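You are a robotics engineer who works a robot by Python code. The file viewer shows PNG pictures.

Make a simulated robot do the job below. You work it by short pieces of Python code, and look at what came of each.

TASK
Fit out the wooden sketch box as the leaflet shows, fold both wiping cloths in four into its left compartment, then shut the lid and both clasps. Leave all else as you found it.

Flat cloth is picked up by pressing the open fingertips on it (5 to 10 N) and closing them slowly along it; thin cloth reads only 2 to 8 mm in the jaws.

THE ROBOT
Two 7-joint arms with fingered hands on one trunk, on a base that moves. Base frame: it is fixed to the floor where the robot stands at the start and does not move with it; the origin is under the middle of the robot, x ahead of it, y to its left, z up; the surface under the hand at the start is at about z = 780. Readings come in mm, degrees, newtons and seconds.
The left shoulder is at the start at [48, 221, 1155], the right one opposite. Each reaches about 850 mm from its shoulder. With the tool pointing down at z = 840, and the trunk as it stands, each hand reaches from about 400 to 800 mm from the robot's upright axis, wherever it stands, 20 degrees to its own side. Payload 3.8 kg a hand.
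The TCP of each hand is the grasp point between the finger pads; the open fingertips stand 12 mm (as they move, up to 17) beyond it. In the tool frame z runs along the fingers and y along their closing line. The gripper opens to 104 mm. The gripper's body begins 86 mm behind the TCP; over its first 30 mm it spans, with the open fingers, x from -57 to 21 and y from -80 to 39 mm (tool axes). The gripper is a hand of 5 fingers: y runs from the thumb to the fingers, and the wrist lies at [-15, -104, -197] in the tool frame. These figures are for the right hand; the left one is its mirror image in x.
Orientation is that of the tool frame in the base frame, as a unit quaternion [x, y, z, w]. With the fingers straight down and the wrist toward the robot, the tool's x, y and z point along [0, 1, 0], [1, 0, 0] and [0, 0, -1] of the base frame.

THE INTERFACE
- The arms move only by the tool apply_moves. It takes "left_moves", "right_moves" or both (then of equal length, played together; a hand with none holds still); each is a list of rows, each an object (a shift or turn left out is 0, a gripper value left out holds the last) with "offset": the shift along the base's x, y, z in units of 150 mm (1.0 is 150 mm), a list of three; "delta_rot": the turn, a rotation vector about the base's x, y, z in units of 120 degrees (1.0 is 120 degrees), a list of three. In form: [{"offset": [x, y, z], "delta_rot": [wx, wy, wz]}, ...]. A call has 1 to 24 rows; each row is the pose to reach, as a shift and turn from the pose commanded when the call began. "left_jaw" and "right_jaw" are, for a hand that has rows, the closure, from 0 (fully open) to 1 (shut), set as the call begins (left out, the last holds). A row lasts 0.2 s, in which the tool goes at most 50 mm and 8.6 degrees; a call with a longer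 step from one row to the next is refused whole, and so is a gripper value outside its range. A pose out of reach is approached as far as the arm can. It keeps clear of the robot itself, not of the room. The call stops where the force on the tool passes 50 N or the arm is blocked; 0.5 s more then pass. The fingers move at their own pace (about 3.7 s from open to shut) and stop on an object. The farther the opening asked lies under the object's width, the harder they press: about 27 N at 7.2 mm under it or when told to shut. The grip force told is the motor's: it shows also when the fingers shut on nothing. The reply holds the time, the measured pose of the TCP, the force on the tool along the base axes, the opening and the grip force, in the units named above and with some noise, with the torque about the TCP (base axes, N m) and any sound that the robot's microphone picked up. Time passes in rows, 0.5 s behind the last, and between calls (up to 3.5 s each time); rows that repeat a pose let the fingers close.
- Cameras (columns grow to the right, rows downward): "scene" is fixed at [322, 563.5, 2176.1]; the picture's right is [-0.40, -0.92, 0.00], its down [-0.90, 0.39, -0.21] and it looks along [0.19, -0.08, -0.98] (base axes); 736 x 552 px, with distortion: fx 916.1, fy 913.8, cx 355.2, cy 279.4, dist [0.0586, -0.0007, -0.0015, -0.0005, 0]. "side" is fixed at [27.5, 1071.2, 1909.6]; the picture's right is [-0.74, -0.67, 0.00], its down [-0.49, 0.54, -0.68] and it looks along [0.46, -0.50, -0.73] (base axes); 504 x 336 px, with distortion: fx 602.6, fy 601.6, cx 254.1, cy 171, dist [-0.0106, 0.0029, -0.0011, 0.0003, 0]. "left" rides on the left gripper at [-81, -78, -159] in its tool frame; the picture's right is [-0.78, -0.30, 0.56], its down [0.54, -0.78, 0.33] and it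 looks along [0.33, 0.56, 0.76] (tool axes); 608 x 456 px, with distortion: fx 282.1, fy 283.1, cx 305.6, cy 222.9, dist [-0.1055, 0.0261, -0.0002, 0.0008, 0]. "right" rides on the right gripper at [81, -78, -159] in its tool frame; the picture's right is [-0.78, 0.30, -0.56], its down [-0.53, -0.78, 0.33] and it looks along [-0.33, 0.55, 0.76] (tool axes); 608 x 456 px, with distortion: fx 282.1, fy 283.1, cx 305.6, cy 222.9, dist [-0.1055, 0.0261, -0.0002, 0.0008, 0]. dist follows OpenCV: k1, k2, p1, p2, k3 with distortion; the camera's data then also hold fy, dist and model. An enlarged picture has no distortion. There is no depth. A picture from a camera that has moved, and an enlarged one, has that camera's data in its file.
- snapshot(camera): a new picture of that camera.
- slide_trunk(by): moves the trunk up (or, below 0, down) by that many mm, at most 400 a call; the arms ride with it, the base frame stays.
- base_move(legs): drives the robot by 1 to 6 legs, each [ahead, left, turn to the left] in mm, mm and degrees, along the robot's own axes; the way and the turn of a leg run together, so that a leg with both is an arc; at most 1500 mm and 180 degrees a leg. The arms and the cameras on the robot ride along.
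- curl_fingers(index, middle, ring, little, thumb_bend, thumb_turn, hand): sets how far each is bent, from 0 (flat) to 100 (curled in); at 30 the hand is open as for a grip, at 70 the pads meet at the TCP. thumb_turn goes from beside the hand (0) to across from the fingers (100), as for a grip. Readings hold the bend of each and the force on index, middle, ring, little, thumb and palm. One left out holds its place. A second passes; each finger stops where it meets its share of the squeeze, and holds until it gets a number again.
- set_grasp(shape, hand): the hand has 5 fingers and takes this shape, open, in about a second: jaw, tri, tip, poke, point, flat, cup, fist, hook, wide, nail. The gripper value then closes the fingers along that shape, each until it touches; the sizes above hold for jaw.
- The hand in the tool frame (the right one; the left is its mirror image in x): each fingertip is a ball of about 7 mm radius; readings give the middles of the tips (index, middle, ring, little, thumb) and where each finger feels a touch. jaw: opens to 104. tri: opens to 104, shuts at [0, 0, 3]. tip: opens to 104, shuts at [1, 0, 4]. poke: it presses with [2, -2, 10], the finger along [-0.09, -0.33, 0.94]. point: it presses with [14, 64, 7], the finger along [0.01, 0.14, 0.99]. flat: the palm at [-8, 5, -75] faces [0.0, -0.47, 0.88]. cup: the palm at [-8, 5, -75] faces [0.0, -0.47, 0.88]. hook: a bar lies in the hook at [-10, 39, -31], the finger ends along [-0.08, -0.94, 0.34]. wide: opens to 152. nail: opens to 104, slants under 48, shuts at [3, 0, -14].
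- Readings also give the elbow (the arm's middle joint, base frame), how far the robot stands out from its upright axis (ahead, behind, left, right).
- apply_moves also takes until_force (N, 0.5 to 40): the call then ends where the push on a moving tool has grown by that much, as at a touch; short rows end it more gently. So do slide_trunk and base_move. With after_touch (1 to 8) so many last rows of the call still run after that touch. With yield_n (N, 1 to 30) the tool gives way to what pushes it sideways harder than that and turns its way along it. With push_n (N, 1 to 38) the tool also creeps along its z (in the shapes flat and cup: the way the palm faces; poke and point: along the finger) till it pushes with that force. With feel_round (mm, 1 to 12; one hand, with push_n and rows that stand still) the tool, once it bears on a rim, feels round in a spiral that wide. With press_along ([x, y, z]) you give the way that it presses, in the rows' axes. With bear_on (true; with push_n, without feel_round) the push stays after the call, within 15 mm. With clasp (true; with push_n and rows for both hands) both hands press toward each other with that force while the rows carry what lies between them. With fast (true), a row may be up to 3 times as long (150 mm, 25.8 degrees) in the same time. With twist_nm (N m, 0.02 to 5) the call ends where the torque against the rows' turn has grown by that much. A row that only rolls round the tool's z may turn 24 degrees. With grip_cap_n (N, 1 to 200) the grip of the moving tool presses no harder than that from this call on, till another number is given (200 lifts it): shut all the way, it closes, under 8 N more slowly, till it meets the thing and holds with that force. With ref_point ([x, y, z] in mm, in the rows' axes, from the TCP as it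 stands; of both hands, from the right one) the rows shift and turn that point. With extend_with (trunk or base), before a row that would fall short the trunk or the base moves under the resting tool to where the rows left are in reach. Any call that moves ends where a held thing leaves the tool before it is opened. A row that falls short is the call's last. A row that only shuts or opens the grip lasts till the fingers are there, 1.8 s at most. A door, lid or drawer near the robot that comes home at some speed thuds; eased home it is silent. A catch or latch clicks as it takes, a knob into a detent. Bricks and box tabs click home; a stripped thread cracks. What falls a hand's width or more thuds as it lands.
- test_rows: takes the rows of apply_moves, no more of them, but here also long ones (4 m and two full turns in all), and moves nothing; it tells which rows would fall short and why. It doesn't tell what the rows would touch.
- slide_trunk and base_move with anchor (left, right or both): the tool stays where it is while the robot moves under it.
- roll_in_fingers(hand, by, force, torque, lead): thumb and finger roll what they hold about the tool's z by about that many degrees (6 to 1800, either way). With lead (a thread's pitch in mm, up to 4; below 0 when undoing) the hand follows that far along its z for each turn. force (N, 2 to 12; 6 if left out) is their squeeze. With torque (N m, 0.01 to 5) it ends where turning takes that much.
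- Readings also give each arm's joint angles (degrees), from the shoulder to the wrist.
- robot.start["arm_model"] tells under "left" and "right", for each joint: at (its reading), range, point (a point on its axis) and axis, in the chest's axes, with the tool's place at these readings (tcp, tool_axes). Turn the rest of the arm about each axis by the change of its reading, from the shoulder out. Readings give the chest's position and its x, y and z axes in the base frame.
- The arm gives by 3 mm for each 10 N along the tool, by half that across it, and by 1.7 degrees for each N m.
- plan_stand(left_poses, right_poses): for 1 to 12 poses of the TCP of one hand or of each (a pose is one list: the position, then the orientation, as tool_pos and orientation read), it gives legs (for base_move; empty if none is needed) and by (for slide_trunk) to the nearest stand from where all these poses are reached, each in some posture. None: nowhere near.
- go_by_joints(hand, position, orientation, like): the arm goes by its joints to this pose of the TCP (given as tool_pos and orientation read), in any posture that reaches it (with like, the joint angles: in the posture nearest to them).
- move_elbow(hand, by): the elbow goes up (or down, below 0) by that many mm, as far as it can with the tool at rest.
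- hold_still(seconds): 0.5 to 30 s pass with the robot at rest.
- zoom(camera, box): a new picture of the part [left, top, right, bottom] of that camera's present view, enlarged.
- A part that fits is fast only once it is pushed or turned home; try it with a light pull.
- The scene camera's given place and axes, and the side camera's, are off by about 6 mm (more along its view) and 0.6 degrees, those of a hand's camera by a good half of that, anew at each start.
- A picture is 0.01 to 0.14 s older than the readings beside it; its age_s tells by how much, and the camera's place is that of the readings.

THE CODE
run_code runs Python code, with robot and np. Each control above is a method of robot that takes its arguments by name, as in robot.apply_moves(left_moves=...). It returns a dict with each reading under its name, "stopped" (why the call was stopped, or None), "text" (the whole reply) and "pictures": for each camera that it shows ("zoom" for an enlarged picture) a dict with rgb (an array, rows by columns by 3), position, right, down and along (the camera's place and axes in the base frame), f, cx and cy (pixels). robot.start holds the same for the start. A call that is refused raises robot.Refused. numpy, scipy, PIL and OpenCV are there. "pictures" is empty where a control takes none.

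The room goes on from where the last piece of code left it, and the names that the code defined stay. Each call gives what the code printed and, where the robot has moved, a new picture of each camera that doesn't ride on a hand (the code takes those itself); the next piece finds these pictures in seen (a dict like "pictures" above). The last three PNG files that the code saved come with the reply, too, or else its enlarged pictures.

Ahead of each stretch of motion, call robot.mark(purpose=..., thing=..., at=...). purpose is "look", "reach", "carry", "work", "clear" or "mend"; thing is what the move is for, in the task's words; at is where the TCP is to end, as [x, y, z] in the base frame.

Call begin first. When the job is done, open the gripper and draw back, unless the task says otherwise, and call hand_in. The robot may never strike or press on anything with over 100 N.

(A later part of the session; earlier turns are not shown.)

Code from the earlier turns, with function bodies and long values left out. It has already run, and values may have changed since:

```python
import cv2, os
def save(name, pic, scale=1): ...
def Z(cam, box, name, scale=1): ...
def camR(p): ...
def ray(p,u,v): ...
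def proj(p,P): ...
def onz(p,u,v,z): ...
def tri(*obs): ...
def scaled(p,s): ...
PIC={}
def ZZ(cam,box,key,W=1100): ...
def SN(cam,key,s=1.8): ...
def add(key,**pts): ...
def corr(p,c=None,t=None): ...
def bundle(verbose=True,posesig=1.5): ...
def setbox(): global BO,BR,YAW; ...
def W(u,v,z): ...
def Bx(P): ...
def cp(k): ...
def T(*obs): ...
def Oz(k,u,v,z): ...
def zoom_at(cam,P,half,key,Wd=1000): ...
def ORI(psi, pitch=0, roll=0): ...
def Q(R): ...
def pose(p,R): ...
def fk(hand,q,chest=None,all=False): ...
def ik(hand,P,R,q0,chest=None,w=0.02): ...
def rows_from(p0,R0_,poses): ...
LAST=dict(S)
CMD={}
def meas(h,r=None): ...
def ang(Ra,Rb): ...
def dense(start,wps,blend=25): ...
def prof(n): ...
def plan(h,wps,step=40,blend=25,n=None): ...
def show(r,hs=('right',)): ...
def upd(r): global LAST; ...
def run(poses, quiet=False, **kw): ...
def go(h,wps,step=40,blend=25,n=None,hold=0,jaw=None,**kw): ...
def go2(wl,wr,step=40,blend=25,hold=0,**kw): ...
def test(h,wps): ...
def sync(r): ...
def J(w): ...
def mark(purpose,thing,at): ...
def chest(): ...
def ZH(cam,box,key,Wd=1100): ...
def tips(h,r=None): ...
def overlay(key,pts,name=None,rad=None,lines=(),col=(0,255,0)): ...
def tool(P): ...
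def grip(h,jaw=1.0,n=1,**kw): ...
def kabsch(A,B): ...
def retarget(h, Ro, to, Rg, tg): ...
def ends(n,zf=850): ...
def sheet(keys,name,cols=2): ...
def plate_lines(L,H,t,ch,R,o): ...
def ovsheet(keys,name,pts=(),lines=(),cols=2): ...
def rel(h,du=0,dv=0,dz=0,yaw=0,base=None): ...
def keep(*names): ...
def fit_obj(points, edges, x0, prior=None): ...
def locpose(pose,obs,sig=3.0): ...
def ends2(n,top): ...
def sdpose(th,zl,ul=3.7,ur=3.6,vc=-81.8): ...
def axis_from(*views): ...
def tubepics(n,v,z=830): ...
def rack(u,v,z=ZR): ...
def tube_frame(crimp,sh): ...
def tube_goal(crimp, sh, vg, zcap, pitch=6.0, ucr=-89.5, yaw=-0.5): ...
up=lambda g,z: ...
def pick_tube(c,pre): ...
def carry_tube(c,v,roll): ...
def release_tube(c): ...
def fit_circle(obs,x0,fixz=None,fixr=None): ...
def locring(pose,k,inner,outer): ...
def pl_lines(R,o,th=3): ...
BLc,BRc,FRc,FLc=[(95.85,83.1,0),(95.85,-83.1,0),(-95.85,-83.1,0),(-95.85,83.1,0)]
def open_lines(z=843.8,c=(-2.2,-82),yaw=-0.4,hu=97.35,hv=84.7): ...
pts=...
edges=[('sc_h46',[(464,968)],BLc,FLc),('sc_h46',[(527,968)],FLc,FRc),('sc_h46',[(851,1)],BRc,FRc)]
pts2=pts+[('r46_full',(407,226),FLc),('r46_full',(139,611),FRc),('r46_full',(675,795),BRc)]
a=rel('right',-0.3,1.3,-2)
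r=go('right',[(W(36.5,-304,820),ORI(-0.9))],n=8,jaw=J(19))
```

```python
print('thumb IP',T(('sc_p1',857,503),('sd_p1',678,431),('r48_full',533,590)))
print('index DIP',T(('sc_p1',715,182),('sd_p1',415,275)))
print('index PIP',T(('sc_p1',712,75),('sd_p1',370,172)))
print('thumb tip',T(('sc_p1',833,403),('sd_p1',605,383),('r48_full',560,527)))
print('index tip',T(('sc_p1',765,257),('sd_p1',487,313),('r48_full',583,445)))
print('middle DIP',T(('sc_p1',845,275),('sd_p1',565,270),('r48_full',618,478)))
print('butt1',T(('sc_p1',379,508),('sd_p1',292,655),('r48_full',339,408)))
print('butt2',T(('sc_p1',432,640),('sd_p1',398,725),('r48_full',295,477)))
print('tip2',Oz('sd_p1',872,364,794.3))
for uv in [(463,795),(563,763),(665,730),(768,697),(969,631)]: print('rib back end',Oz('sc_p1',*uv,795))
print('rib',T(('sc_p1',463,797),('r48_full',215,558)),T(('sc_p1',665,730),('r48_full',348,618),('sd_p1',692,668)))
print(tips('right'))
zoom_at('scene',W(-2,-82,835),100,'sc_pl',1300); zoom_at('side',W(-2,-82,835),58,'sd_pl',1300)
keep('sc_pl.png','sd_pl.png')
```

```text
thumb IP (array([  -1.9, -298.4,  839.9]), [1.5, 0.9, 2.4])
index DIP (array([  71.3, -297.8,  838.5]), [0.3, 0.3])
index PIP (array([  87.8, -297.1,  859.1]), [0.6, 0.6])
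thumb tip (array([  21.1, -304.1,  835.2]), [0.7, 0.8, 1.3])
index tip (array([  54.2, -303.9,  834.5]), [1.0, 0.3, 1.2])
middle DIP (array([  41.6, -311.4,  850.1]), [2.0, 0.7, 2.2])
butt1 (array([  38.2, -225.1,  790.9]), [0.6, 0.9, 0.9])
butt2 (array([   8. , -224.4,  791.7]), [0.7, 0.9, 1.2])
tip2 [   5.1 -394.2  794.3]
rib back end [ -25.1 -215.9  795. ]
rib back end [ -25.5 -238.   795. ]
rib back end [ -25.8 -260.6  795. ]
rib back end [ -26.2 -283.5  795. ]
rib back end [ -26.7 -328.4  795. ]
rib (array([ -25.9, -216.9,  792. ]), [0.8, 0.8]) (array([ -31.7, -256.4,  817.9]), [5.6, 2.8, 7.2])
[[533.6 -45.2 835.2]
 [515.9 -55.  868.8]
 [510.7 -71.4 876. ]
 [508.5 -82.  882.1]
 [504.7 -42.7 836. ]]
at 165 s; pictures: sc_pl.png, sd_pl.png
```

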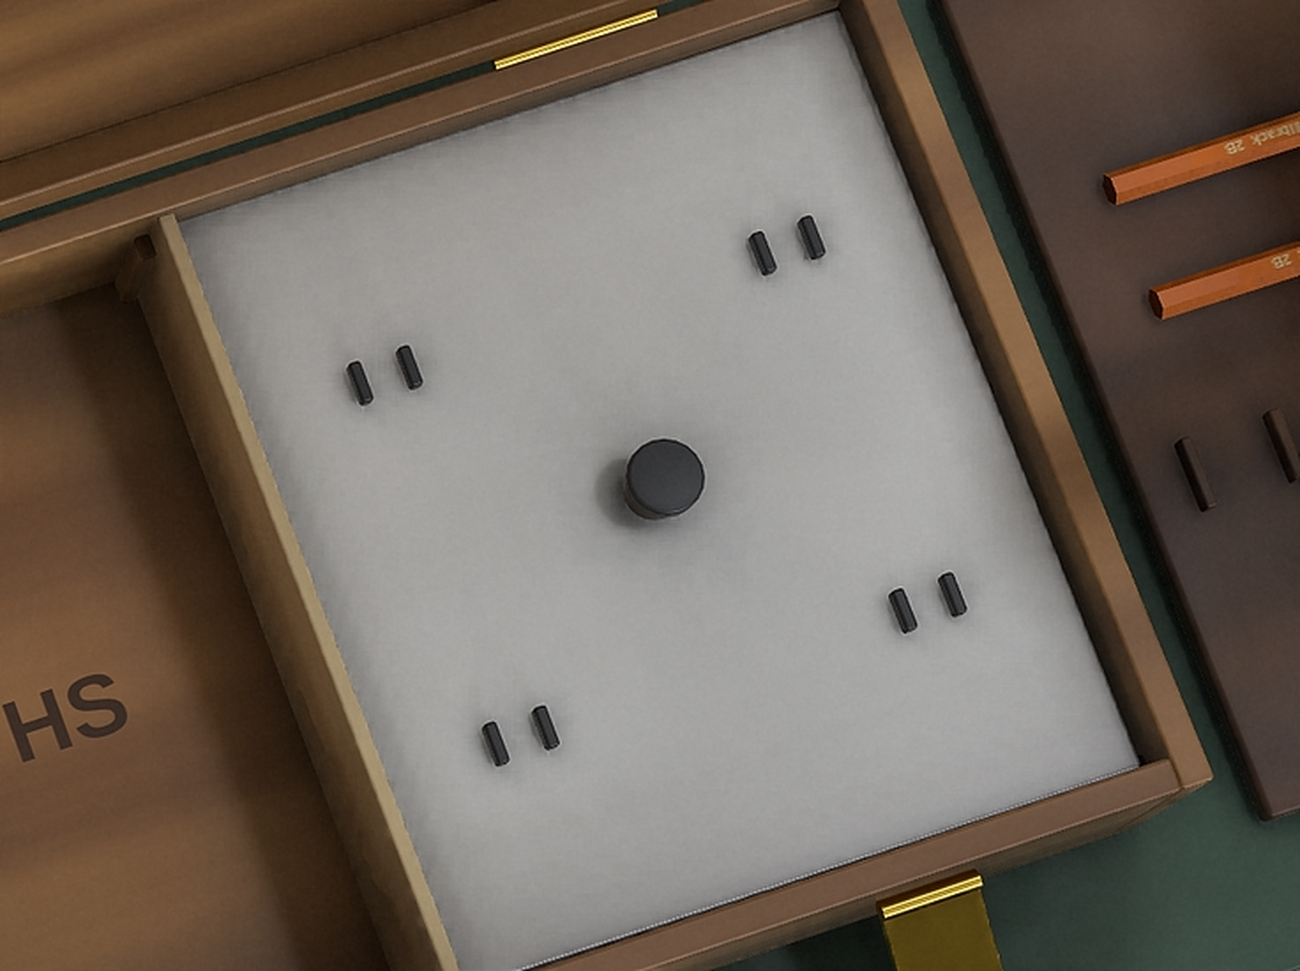

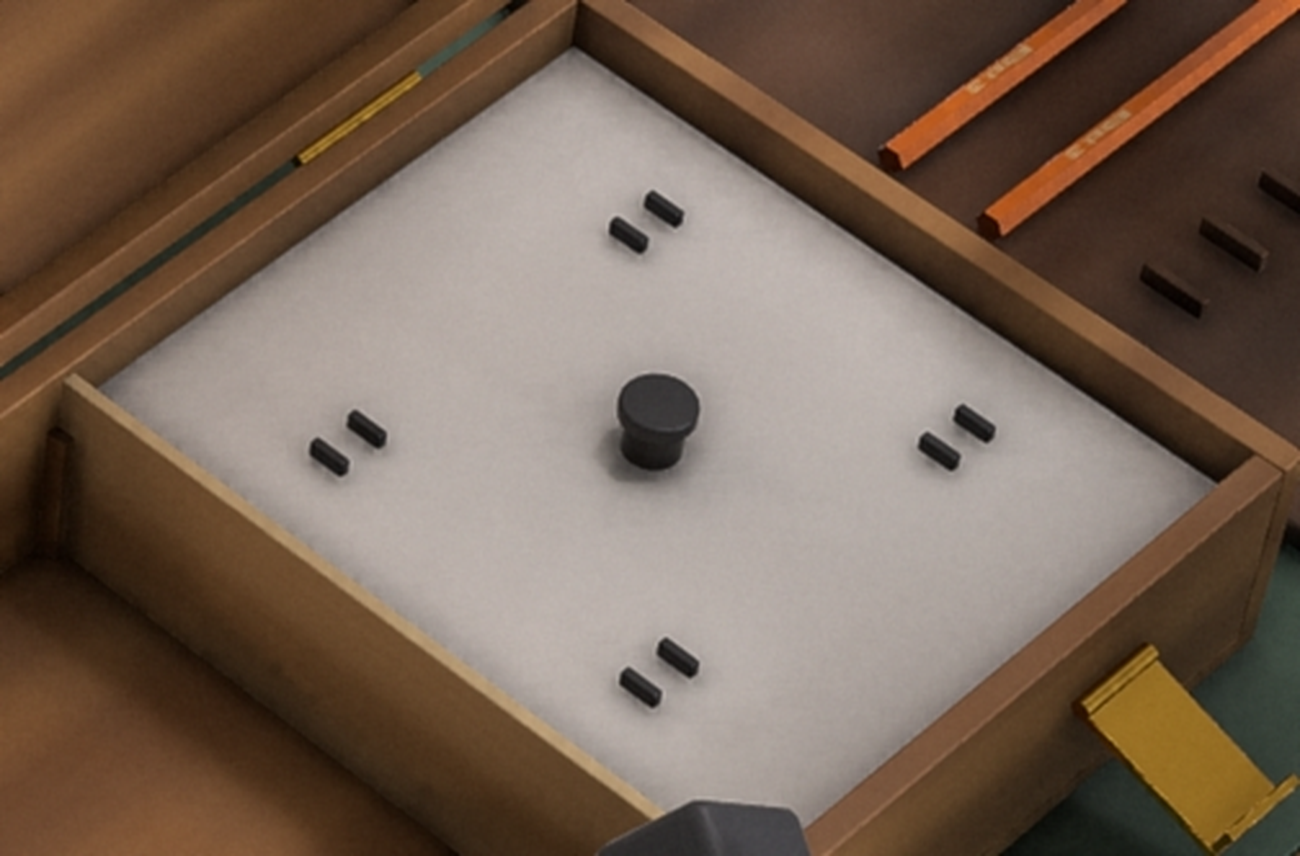

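```python
print('hand cam pencil1',Oz('r48_full',339,408,793),Oz('r48_full',528,519,793),Oz('r48_full',595,555,793))
print('rack',Oz('sc_p1',860,35,802),Oz('sc_p1',500,70,802))
r=robot.set_grasp(shape='tip',hand='right'); upd(r); print(r['right_fingertips'])
r=go('right',[(W(35.7,-305.5,812),ORI(-0.9))],n=6,jaw=J(17)); print(r['right_fingertips'])
zoom_at('scene',W(30,-304,800),45,'sc_p2',900); zoom_at('side',W(30,-304,810),30,'sd_p2',900); ZH('right',[220,180,400,340],'r49_z',900)
keep('sc_p2.png','sd_p2.png','r49_z.png')
```

```text
hand cam pencil1 [  36.4 -225.4  793. ] [  35.1 -314.1  793. ] [  35.5 -352.   793. ]
rack [  99.3 -355.3  802. ] [ 116.6 -280.8  802. ]
[[-0.1, 57.7, 1.6], [-9.2, -4.6, -46.9], [-25.1, -6.6, -54.9], [-37.2, -8.7, -61.9], [1.5, -57.6, 1.7]]
right box [  35.1 -306.3  811.2] err [-0.7 -0.7 -0.8] [ 0.1 -0.2 -0.1] F [0.1 0.  0.1] T [0.0, 0.02, 0.0] w 14.0 g 0.1 ff [0.1, 0.0, 0.1, 0.0, 0.1, 0.0] q [38.5, 45.4, -52.2, 119.2, 19.1, -81.1, 63.1]
t 168.6 stopped None []
[[0.9, 15.5, 4.1], [-9.0, -2.8, -47.1], [-25.1, -8.0, -55.7], [-37.2, -8.7, -61.4], [0.3, -17.2, 3.1]]
at 169 s; pictures: scene, side, sc_p2.png, sd_p2.png, r49_z.png
```

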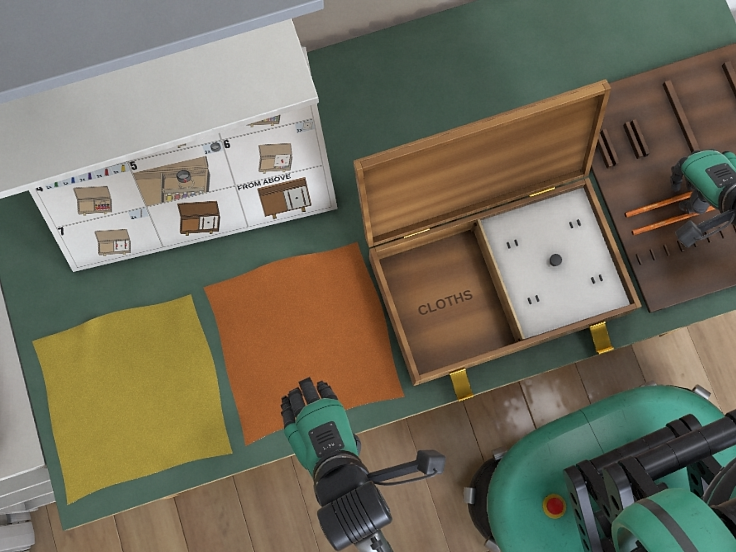

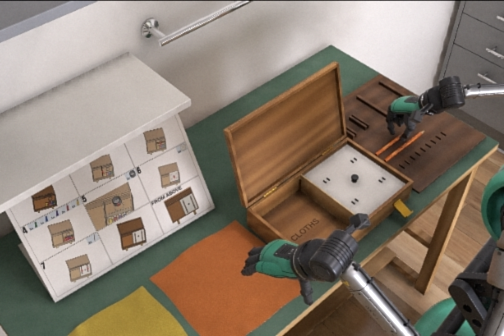

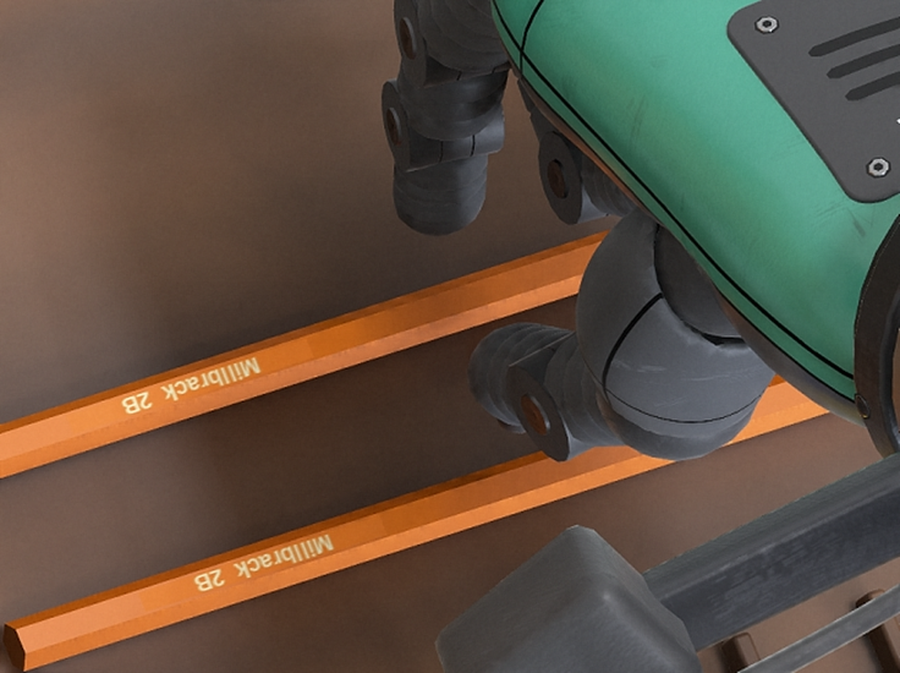

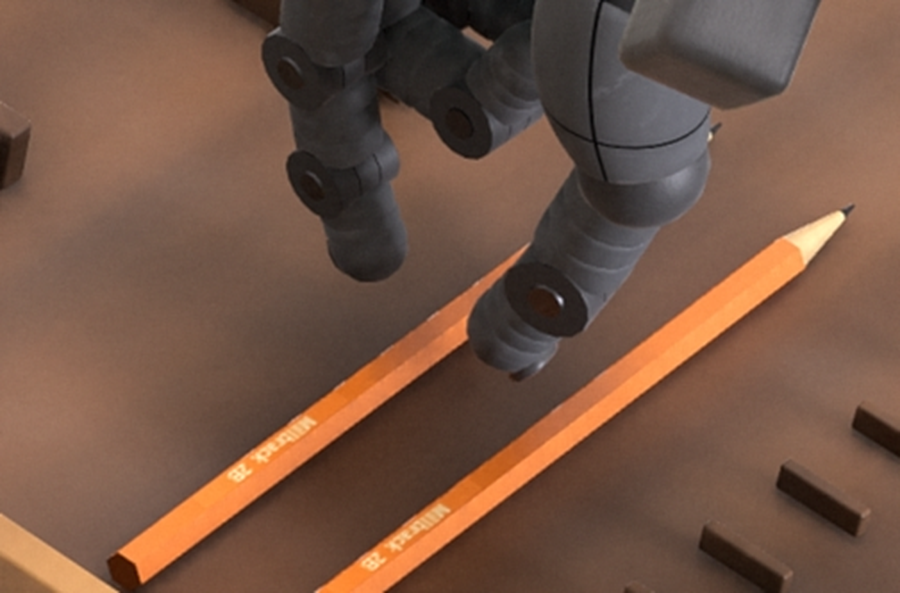

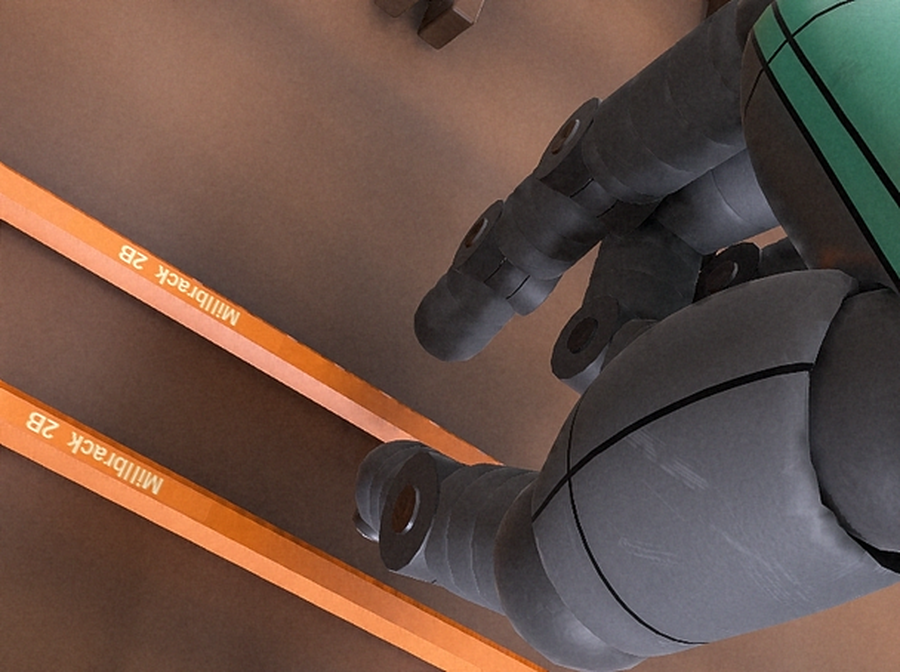

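```python
a=(W(36.6,-305.3,808),ORI(-0.9))
r=run({'right':[a]+[up(a,-z) for z in (3,5,7,8.5,10)]},until_force=2)
z0=CMD['right'][0][2]
CMD['right']=(CMD['right'][0],ORI(-0.9))
r=grip('right',1.0,n=3,grip_cap_n=6)
zoom_at('scene',W(30,-304,800),45,'sc_p3',900); zoom_at('side',W(30,-304,810),30,'sd_p3',900); ZH('right',[220,180,400,340],'r50_z',900)
keep('sc_p3.png','sd_p3.png','r50_z.png')
```

```text
right box [  36.2 -305.5  800.7] err [0. 0. 0.] [0. 0. 0.] F [ 0.1 -0.2  0.8] T [-0.01, 0.03, -0.01] w 15.6 g 0.1 ff [0.1, 0.1, 0.0, 0.0, 0.8, 0.0] q [38.9, 45.4, -53.9, 117.9, 18.5, -79.5, 64.0]
t 170.4 stopped stopped in row 6 (right hand): the force on the tool changed by as much as was asked; the commanded pose now lies on the row's line, as far along as the tool got []
right box [  36.2 -305.3  801.2] err [0.  0.2 0.5] [ 0.1 -0.2 -0.1] F [-0.2  0.   2. ] T [0.0, 0.01, -0.02] w 0.0 g 5.1 ff [5.3, 0.0, 0.0, 0.1, 5.6, 0.0] q [38.9, 45.4, -53.9, 118.0, 18.5, -79.6, 64.0]
t 171.9 stopped None []
[[0.9, 6.8, 5.2], [-8.8, -3.0, -53.2], [-24.5, -7.1, -60.8], [-36.2, -7.1, -66.1], [0.0, -8.4, 2.2]]
at 172 s; pictures: scene, side, sc_p3.png, sd_p3.png, r50_z.png
```

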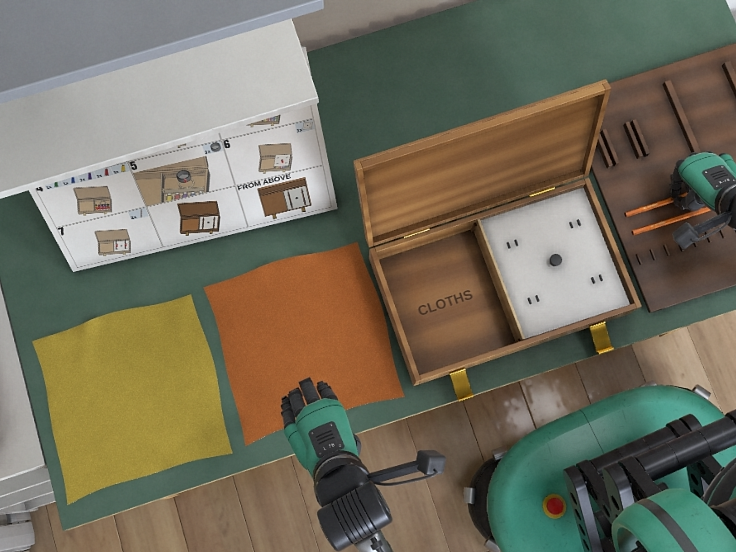

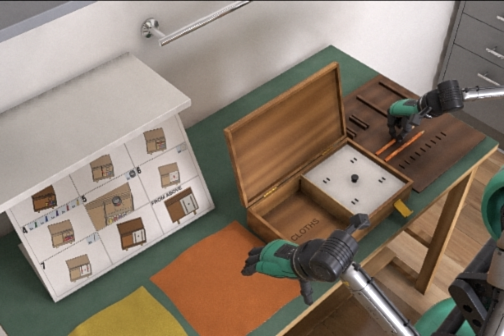

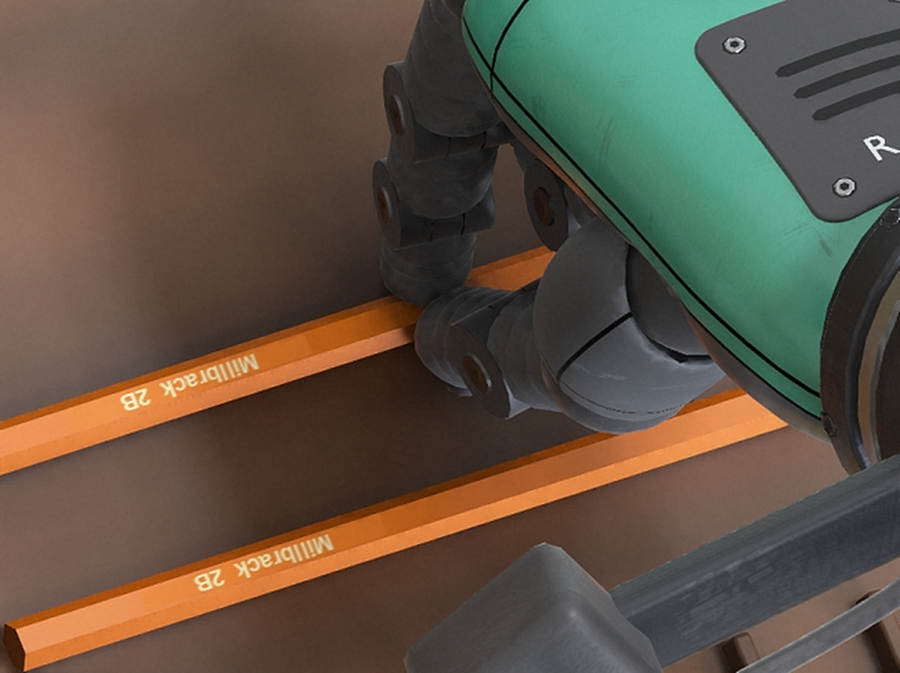

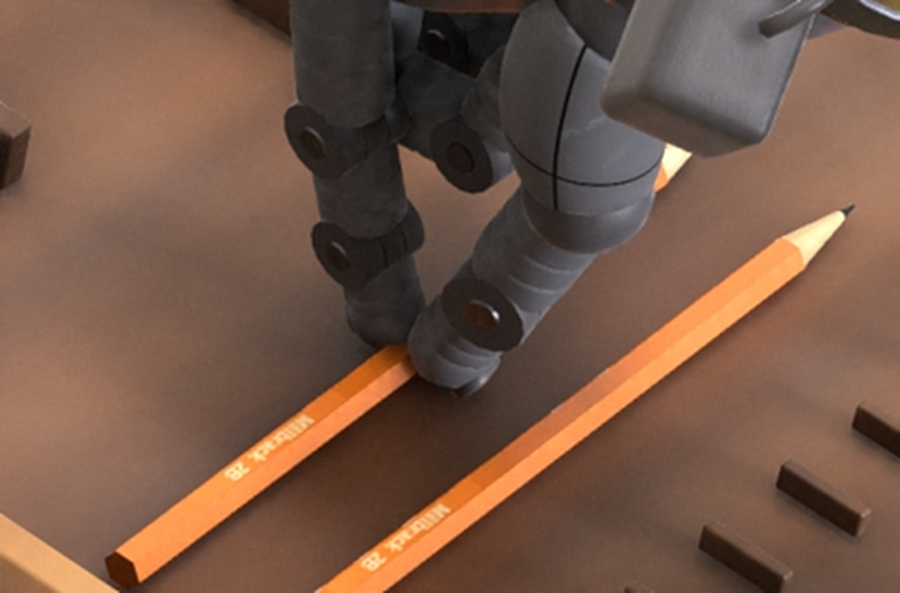

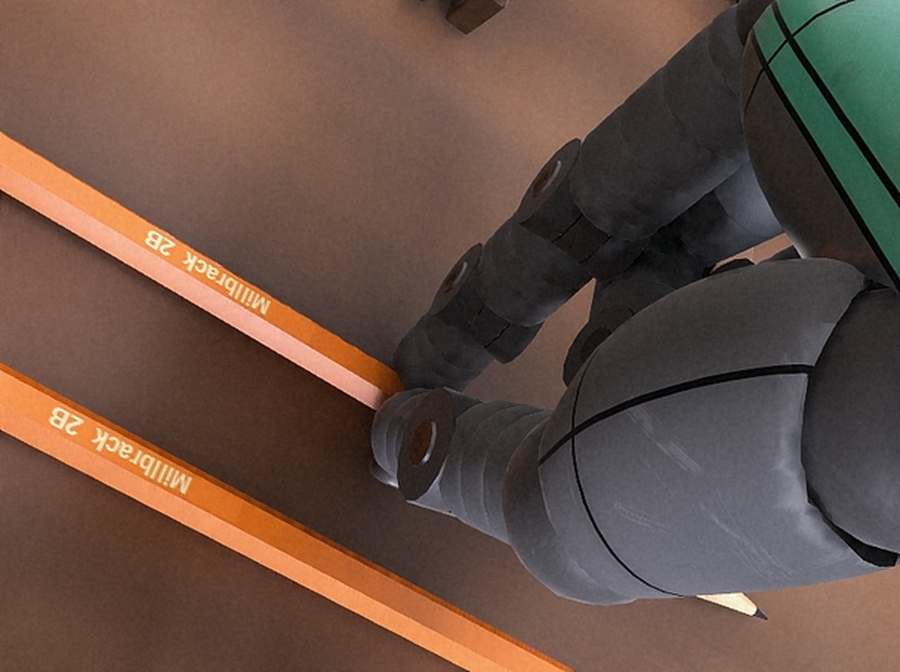

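```python
print(LAST['text'])
for k in ['sc_p1','sd_p1','r48_full']: pass
zoom_at('side',W(36,-304,797),14,'sd_p4',900); ZH('right',[280,245,330,300],'r51_z',800)
keep('sd_p4.png','r51_z.png')
```

```text
clock: 171.9
left_tool_pos: [396.4, 578.4, 960.8]
left_orientation: [0.709, 0.705, 0.004, -0.002]
left_wrist_force: [0.2, 0.2, -0.1]
left_mean force: [0.12, 0.1, -0.08]
left_ft_torque: [-0.03, 0.01, -0.01]
left_width: 103.7
left_gripper_force: 0.0
left_shape: jaw
left_bend: [30.0, 30.0, 30.0, 30.0, 30.0, 97.0]
left_finger forces: [0.1, 0.1, 0.1, 0.0, 0.0, 0.0]
left_fingertips: [[-6.0, 57.7, 3.8], [11.2, 59.0, 4.3], [27.9, 59.8, -0.6], [43.0, 56.7, -19.1], [0.1, -59.1, 1.6]]
left_joint angles: [-13.4, 42.1, 53.0, 124.8, 62.8, -92.1, -6.5]
left_elbow: [33.0, 532.0, 964.2]
right_tool_pos: [520.7, -47.3, 801.2]
right_orientation: [0.741, 0.671, 0.002, 0.001]
right_wrist_force: [-0.2, 0.0, 2.0]
right_mean force: [-0.24, 0.09, 1.65]
right_ft_torque: [0.0, 0.01, -0.02]
right_width: 0.0
right_gripper_force: 5.1
right_shape: tip
right_bend: [69.0, 97.0, 99.0, 99.0, 70.0, 100.0]
right_finger forces: [5.3, 0.0, 0.0, 0.1, 5.6, 0.0]
right_fingertips: [[0.9, 6.8, 5.2], [-8.8, -3.0, -53.2], [-24.5, -7.1, -60.8], [-36.2, -7.1, -66.1], [0.0, -8.4, 2.2]]
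right_touch: [[1.5, 1.8, 7.4], -, -, -, [-0.2, -2.9, 5.7]]
right_joint angles: [38.9, 45.4, -53.9, 118.0, 18.5, -79.6, 64.0]
right_elbow: [216.8, -315.1, 977.0]
right joints allow a turn about the tool's z of: [50.0, -230.0]
trunk travel left (down, up): [-235.0, 221.0]
robot x, y, heading: [39.4, 95.9, -0.1]
stands out: [520.0, 360.0, 540.0, 490.0]
chest position: [47.0, 97.7, 1162.6]
chest axes: [[0.9916, -0.0016, -0.1292], [0.0016, 1.0, -0.0001], [0.1292, -0.0001, 0.9916]]
at 172 s; pictures: sd_p4.png, r51_z.png
```

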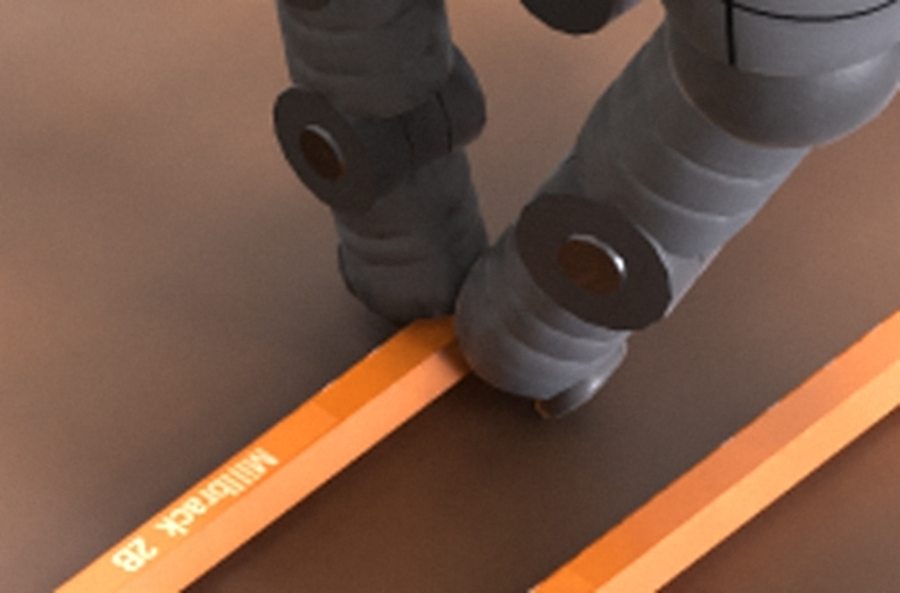

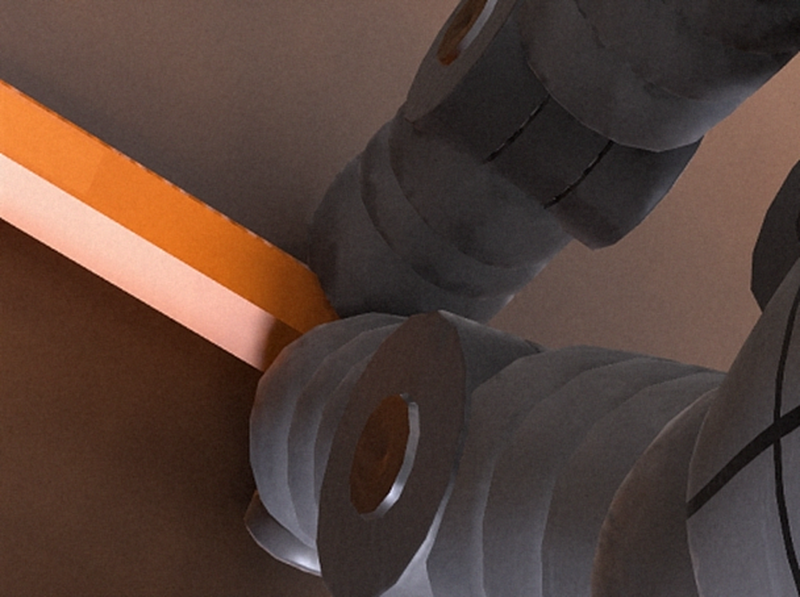

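```python
mark('carry','pencil',W(-2,-32,843))
a=CMD['right']
r=run({'right':[up(a,z) for z in (3,8,15)]}); print(r['right_fingertips'],r['right_touch'])
zoom_at('side',W(36,-304,810),45,'sd_p5',900); ZH('right',[160,180,400,360],'r52_z',900)
keep('sd_p5.png','r52_z.png')
```

```text
right box [  36.1 -306.   816.1] err [-0.2 -0.5  0.4] [ 0.1 -0.2 -0.2] F [ 0.1  0.1 -0.3] T [-0.02, -0.02, -0.02] w 0.0 g 5.9 ff [0.0, 0.1, 0.0, 0.0, 0.1, 0.1] q [39.8, 45.7, -52.8, 119.5, 20.0, -81.5, 63.4]
t 173.0 stopped None []
Traceback (most recent call last):
  File "code103", line 3, in <module>
    r=run({'right':[up(a,z) for z in (3,8,15)]}); print(r['right_fingertips'],r['right_touch'])
                                                                              ~^^^^^^^^^^^^^^^
KeyError: 'right_touch'
at 173 s; pictures: scene, side
```

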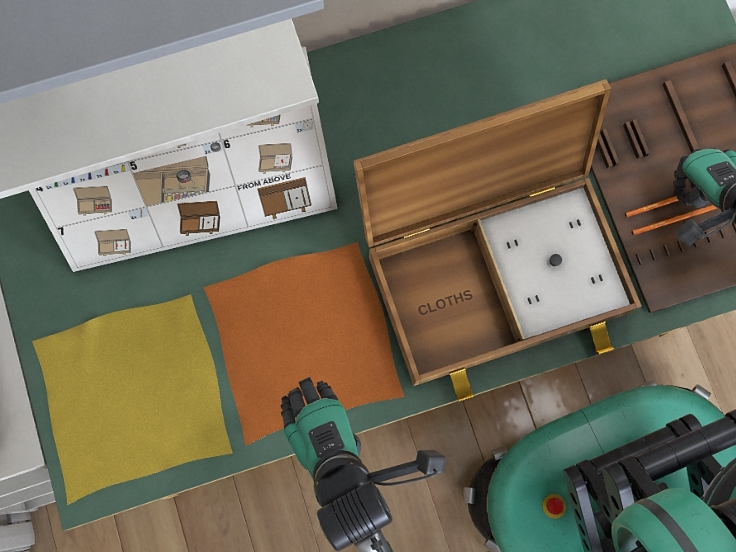

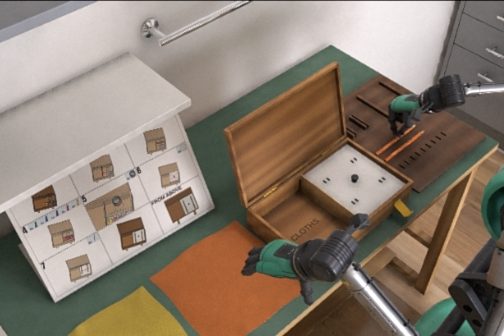

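```python
def onplane(k,u,v,axis,val):
    o,d=ray(cp(k),u,v); ob=Bx(o); db=BR.T@d; s=(val-ob[axis])/db[axis]; return ob+s*db
# nail pose: TCP told (36.4,-305,819.4)
for name,k,uv,vv in [('thumb tip','sd_p1',(606,381),-301.5),('thumb IP disk','sd_p1',(678,431),-301.5+7.5),('index tip','sd_p1',(490,318),-301),('index DIP disk','sd_p1',(415,275),-301+6),('index PIP disk','sd_p1',(370,172),-301+6.5),('middle DIP','sd_p1',(565,270),-313+6)]:
    print(name,onplane(k,*uv,1,vv))
for name,k,uv,vv in [('thumb tip','r48_full',(560,528),-302.3),('thumb IP disk','r48_full',(533,590),-302.3+7.5),('index tip','r48_full',(582,447),-302),('middle DIP','r48_full',(618,478),-313+6)]:
    print(name,onplane(k,*uv,1,vv))
for name,k,uv,vv in [('thumb tip','sc_p1',(833,403),-301.5),('thumb IP disk','sc_p1',(857,503),-301.5+7.5),('index tip','sc_p1',(767,255),-301),('index DIP disk','sc_p1',(715,182),-301+6)]:
    print(name,onplane(k,*uv,1,vv))
im=PIC['sd_p1']['rgb'][130:500,330:830]; save('a.png',cv2.resize(im,None,fx=2.4,fy=2.4,interpolation=cv2.INTER_CUBIC))
zoom_at('scene',W(20,-304,795),70,'sc_p6',1200)
keep('a.png','sc_p6.png')
```

```text
thumb tip [  20.6 -301.5  838. ]
thumb IP disk [  -3.2 -294.   844. ]
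index tip [  51.9 -301.   836.3]
index DIP disk [  69.2 -295.   841.5]
index PIP disk [  85.5 -294.5  862. ]
middle DIP [  39.7 -307.   855. ]
thumb tip [  18.  -302.3  840.5]
thumb IP disk [  -6.2 -294.8  848.6]
index tip [  49.7 -302.   839.8]
middle DIP [  34.7 -307.   858.6]
thumb tip [  20.3 -301.5  839.2]
thumb IP disk [  -1.9 -294.   847.7]
index tip [  53.5 -301.   839.7]
index DIP disk [  70.3 -295.   844.4]
at 173 s; pictures: a.png, sc_p6.png
```

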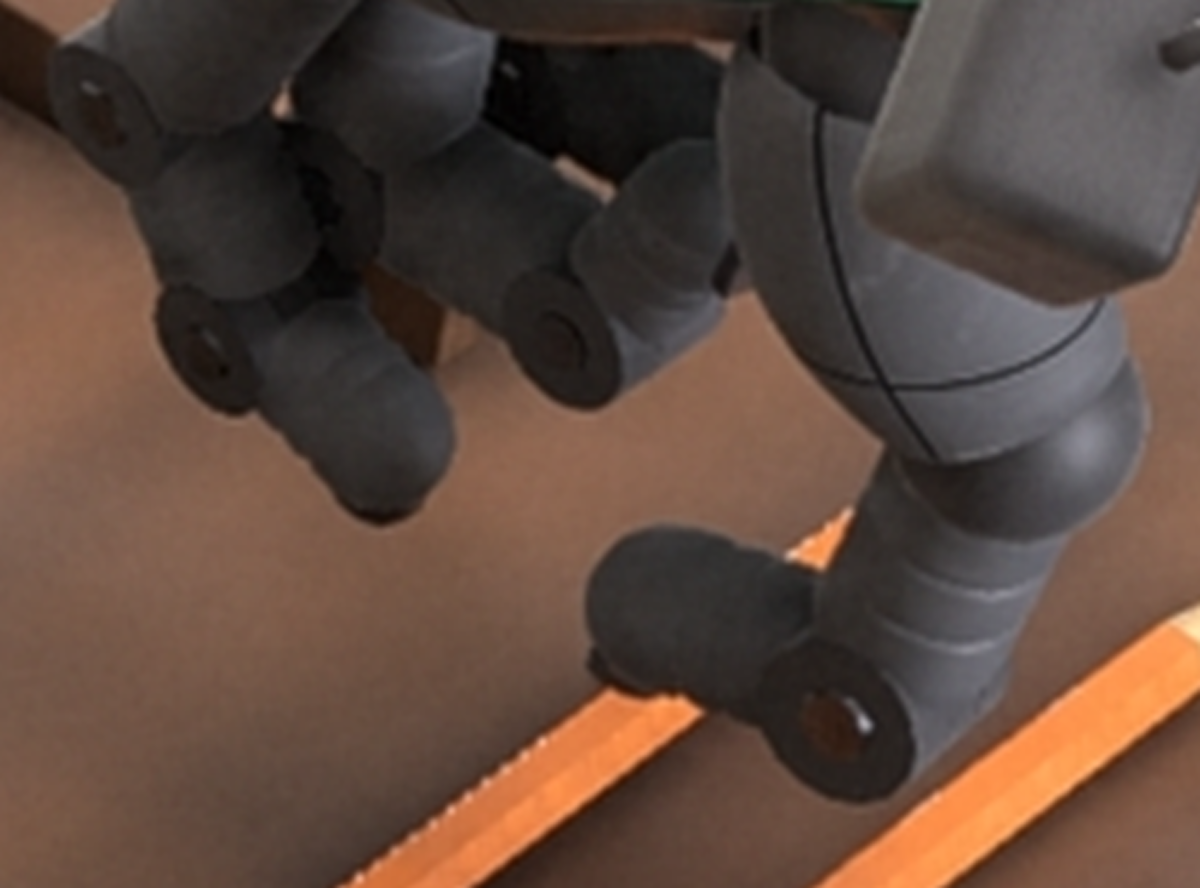

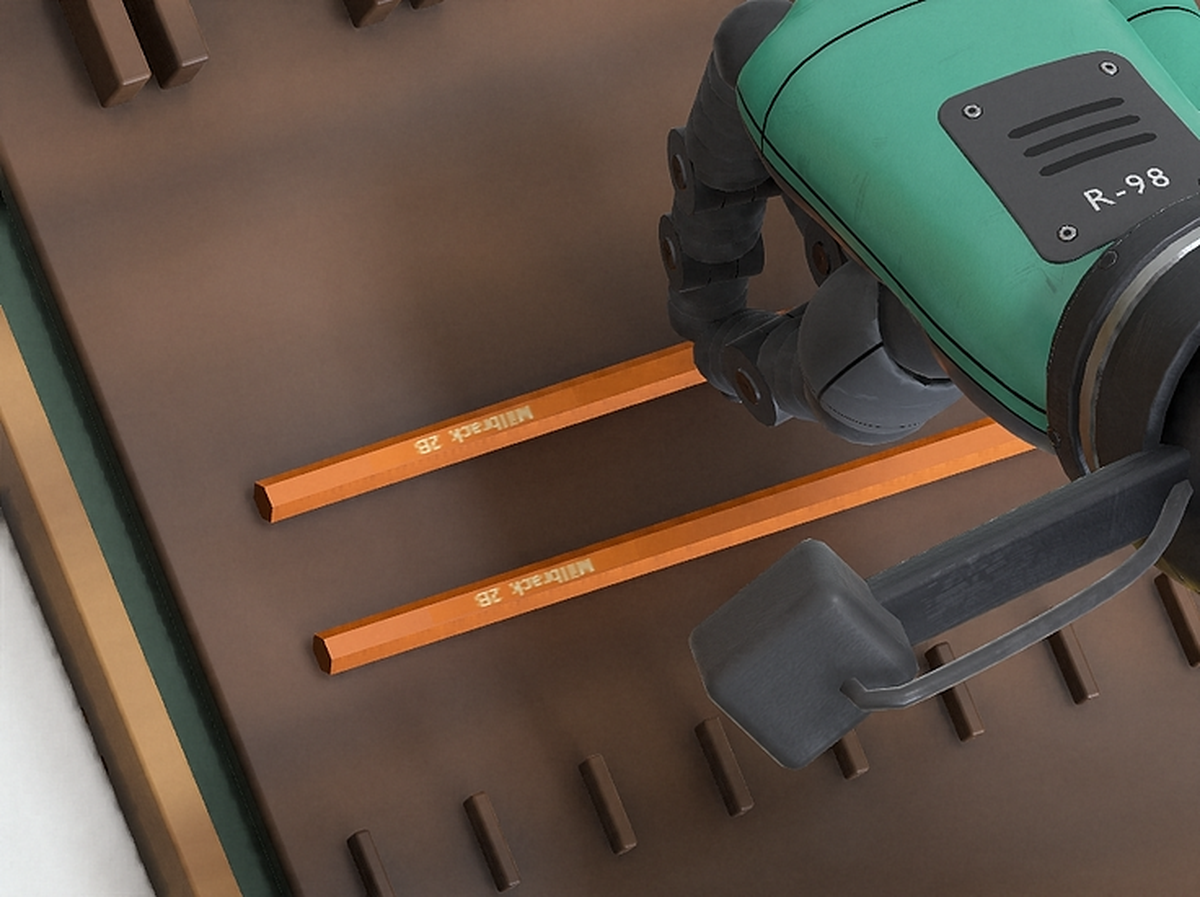

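```python
mark('mend','pencil',W(5.4,-303.5,783))
r=robot.set_grasp(shape='nail',hand='right'); upd(r)
Rn=ORI(-0.8,-2)
r=go('right',[(W(5.4,-303,808),Rn)],n=8,jaw=J(17.5)); print(r['right_fingertips'])
r=go('right',[(W(5.4,-303,792),Rn)],n=2); print(r['right_fingertips']); print([Bx(p) for p in tips('right')[[0,4]]])
zoom_at('scene',W(10,-304,800),45,'sc_p7',900); zoom_at('side',W(10,-304,805),24,'sd_p7',1000); ZH('right',[240,200,400,350],'r53_z',900)
keep('sc_p7.png','sd_p7.png','r53_z.png')
```

```text
right box [   5.3 -303.4  808.4] err [-0.2 -0.4  0.4] [-0.3 -0.1 -0.2] F [0.4 0.  0. ] T [0.01, 0.04, 0.01] w 19.9 g 1.4 ff [0.1, 0.0, 0.1, 0.0, 0.1, 0.1] q [35.5, 47.9, -54.4, 125.4, 14.2, -82.1, 67.5]
t 176.0 stopped None []
[[2.8, 15.8, -13.5], [-8.4, -3.5, -47.0], [-25.0, -6.4, -56.0], [-36.2, -8.5, -61.1], [3.7, -19.3, -14.3]]
right box [   5.5 -303.5  791.9] err [ 0.  -0.5 -0.1] [-0.3 -0.1 -0.2] F [ 0.1  0.  -0.2] T [0.0, -0.01, -0.02] w 17.2 g 0.0 ff [0.0, 0.0, 0.0, 0.0, 0.1, 0.1] q [34.3, 47.5, -55.3, 123.6, 12.3, -80.1, 68.0]
t 176.8 stopped None []
[[2.7, 15.5, -13.2], [-8.4, -3.5, -47.0], [-24.7, -6.9, -55.3], [-37.0, -8.2, -61.8], [1.8, -17.8, -14.6]]
[array([  20.5, -301. ,  805.7]), array([ -12.8, -301.3,  805.8])]
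at 177 s; pictures: scene, side, sc_p7.png, sd_p7.png, r53_z.png
```

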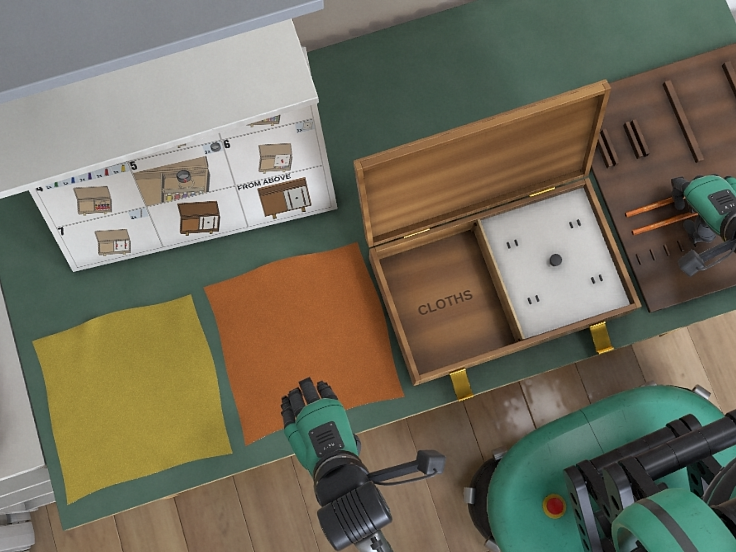

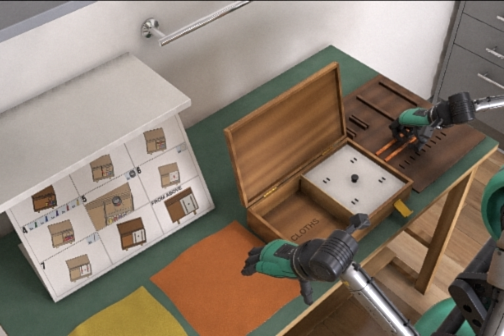

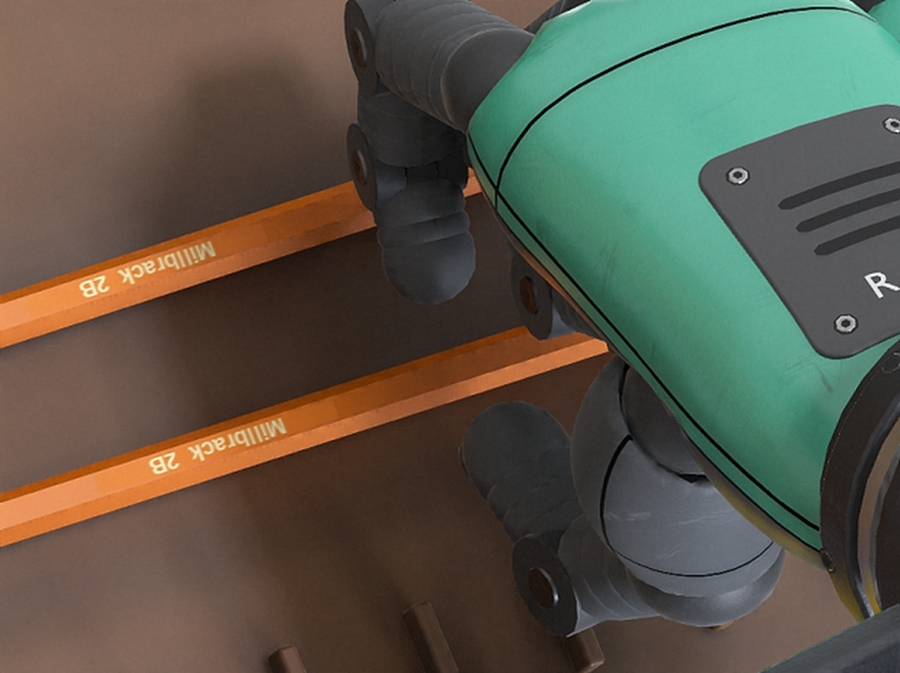

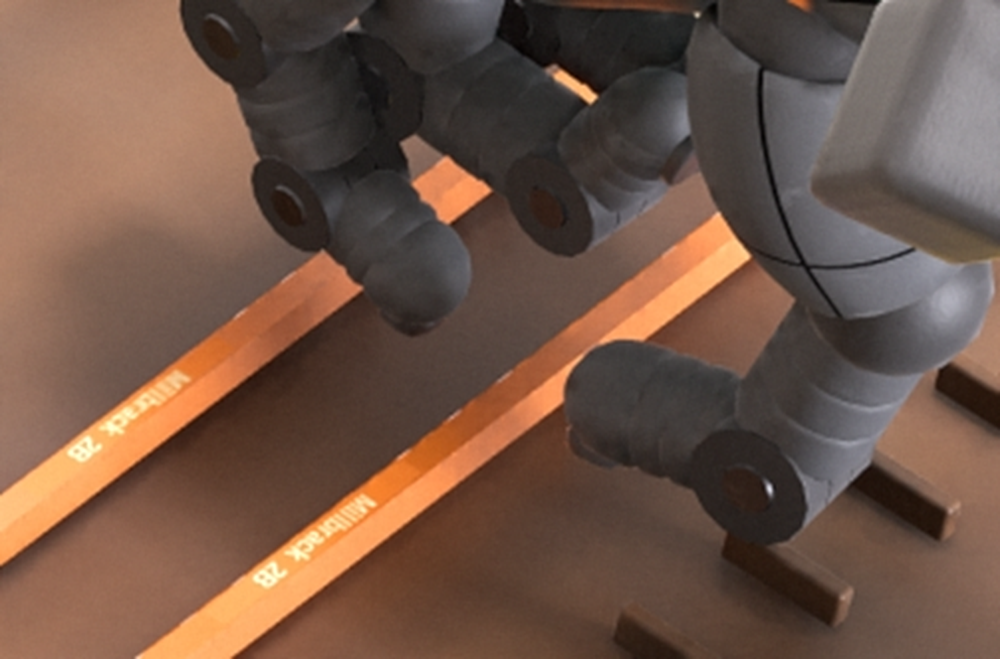

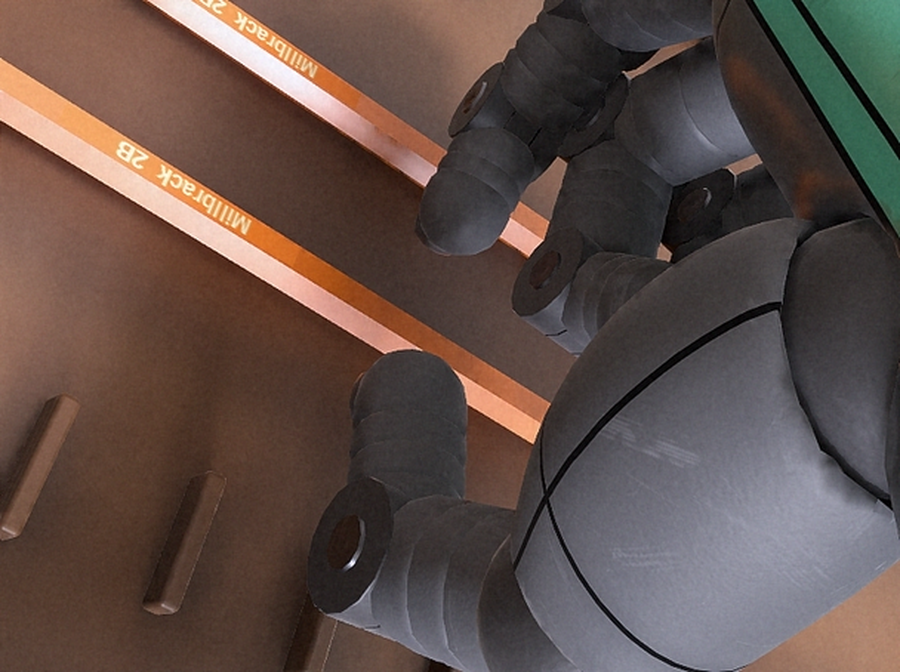

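```python
a=(W(3.2,-303,790),Rn)
r=run({'right':[a]+[up(a,-z) for z in (2,4,5.5,7,8.5,10)]},until_force=3)
print(r['right_fingertips'],r.get('right_touch'))
zoom_at('side',W(10,-304,800),24,'sd_p8',1000); ZH('right',[240,200,400,350],'r54_z',900)
keep('sd_p8.png','r54_z.png')
```

```text
right box [   3.2 -303.1  784.8] err [0. 0. 0.] [0. 0. 0.] F [0.5 0.  1.1] T [-0.01, 0.06, -0.01] w 17.2 g 0.1 ff [0.0, 0.1, 0.0, 0.1, 1.0, 0.0] q [33.4, 47.3, -55.6, 123.1, 11.3, -79.3, 68.4]
t 178.7 stopped stopped in row 7 (right hand): the force on the tool changed by as much as was asked; the commanded pose now lies on the row's line, as far along as the tool got []
[[2.7, 15.5, -13.2], [-8.4, -3.5, -47.0], [-24.7, -6.9, -55.3], [-37.0, -8.2, -61.8], [1.8, -17.8, -14.6]] [None, None, None, None, [-1.0, -31.6, -10.7]]
at 179 s; pictures: scene, side, sd_p8.png, r54_z.png
```

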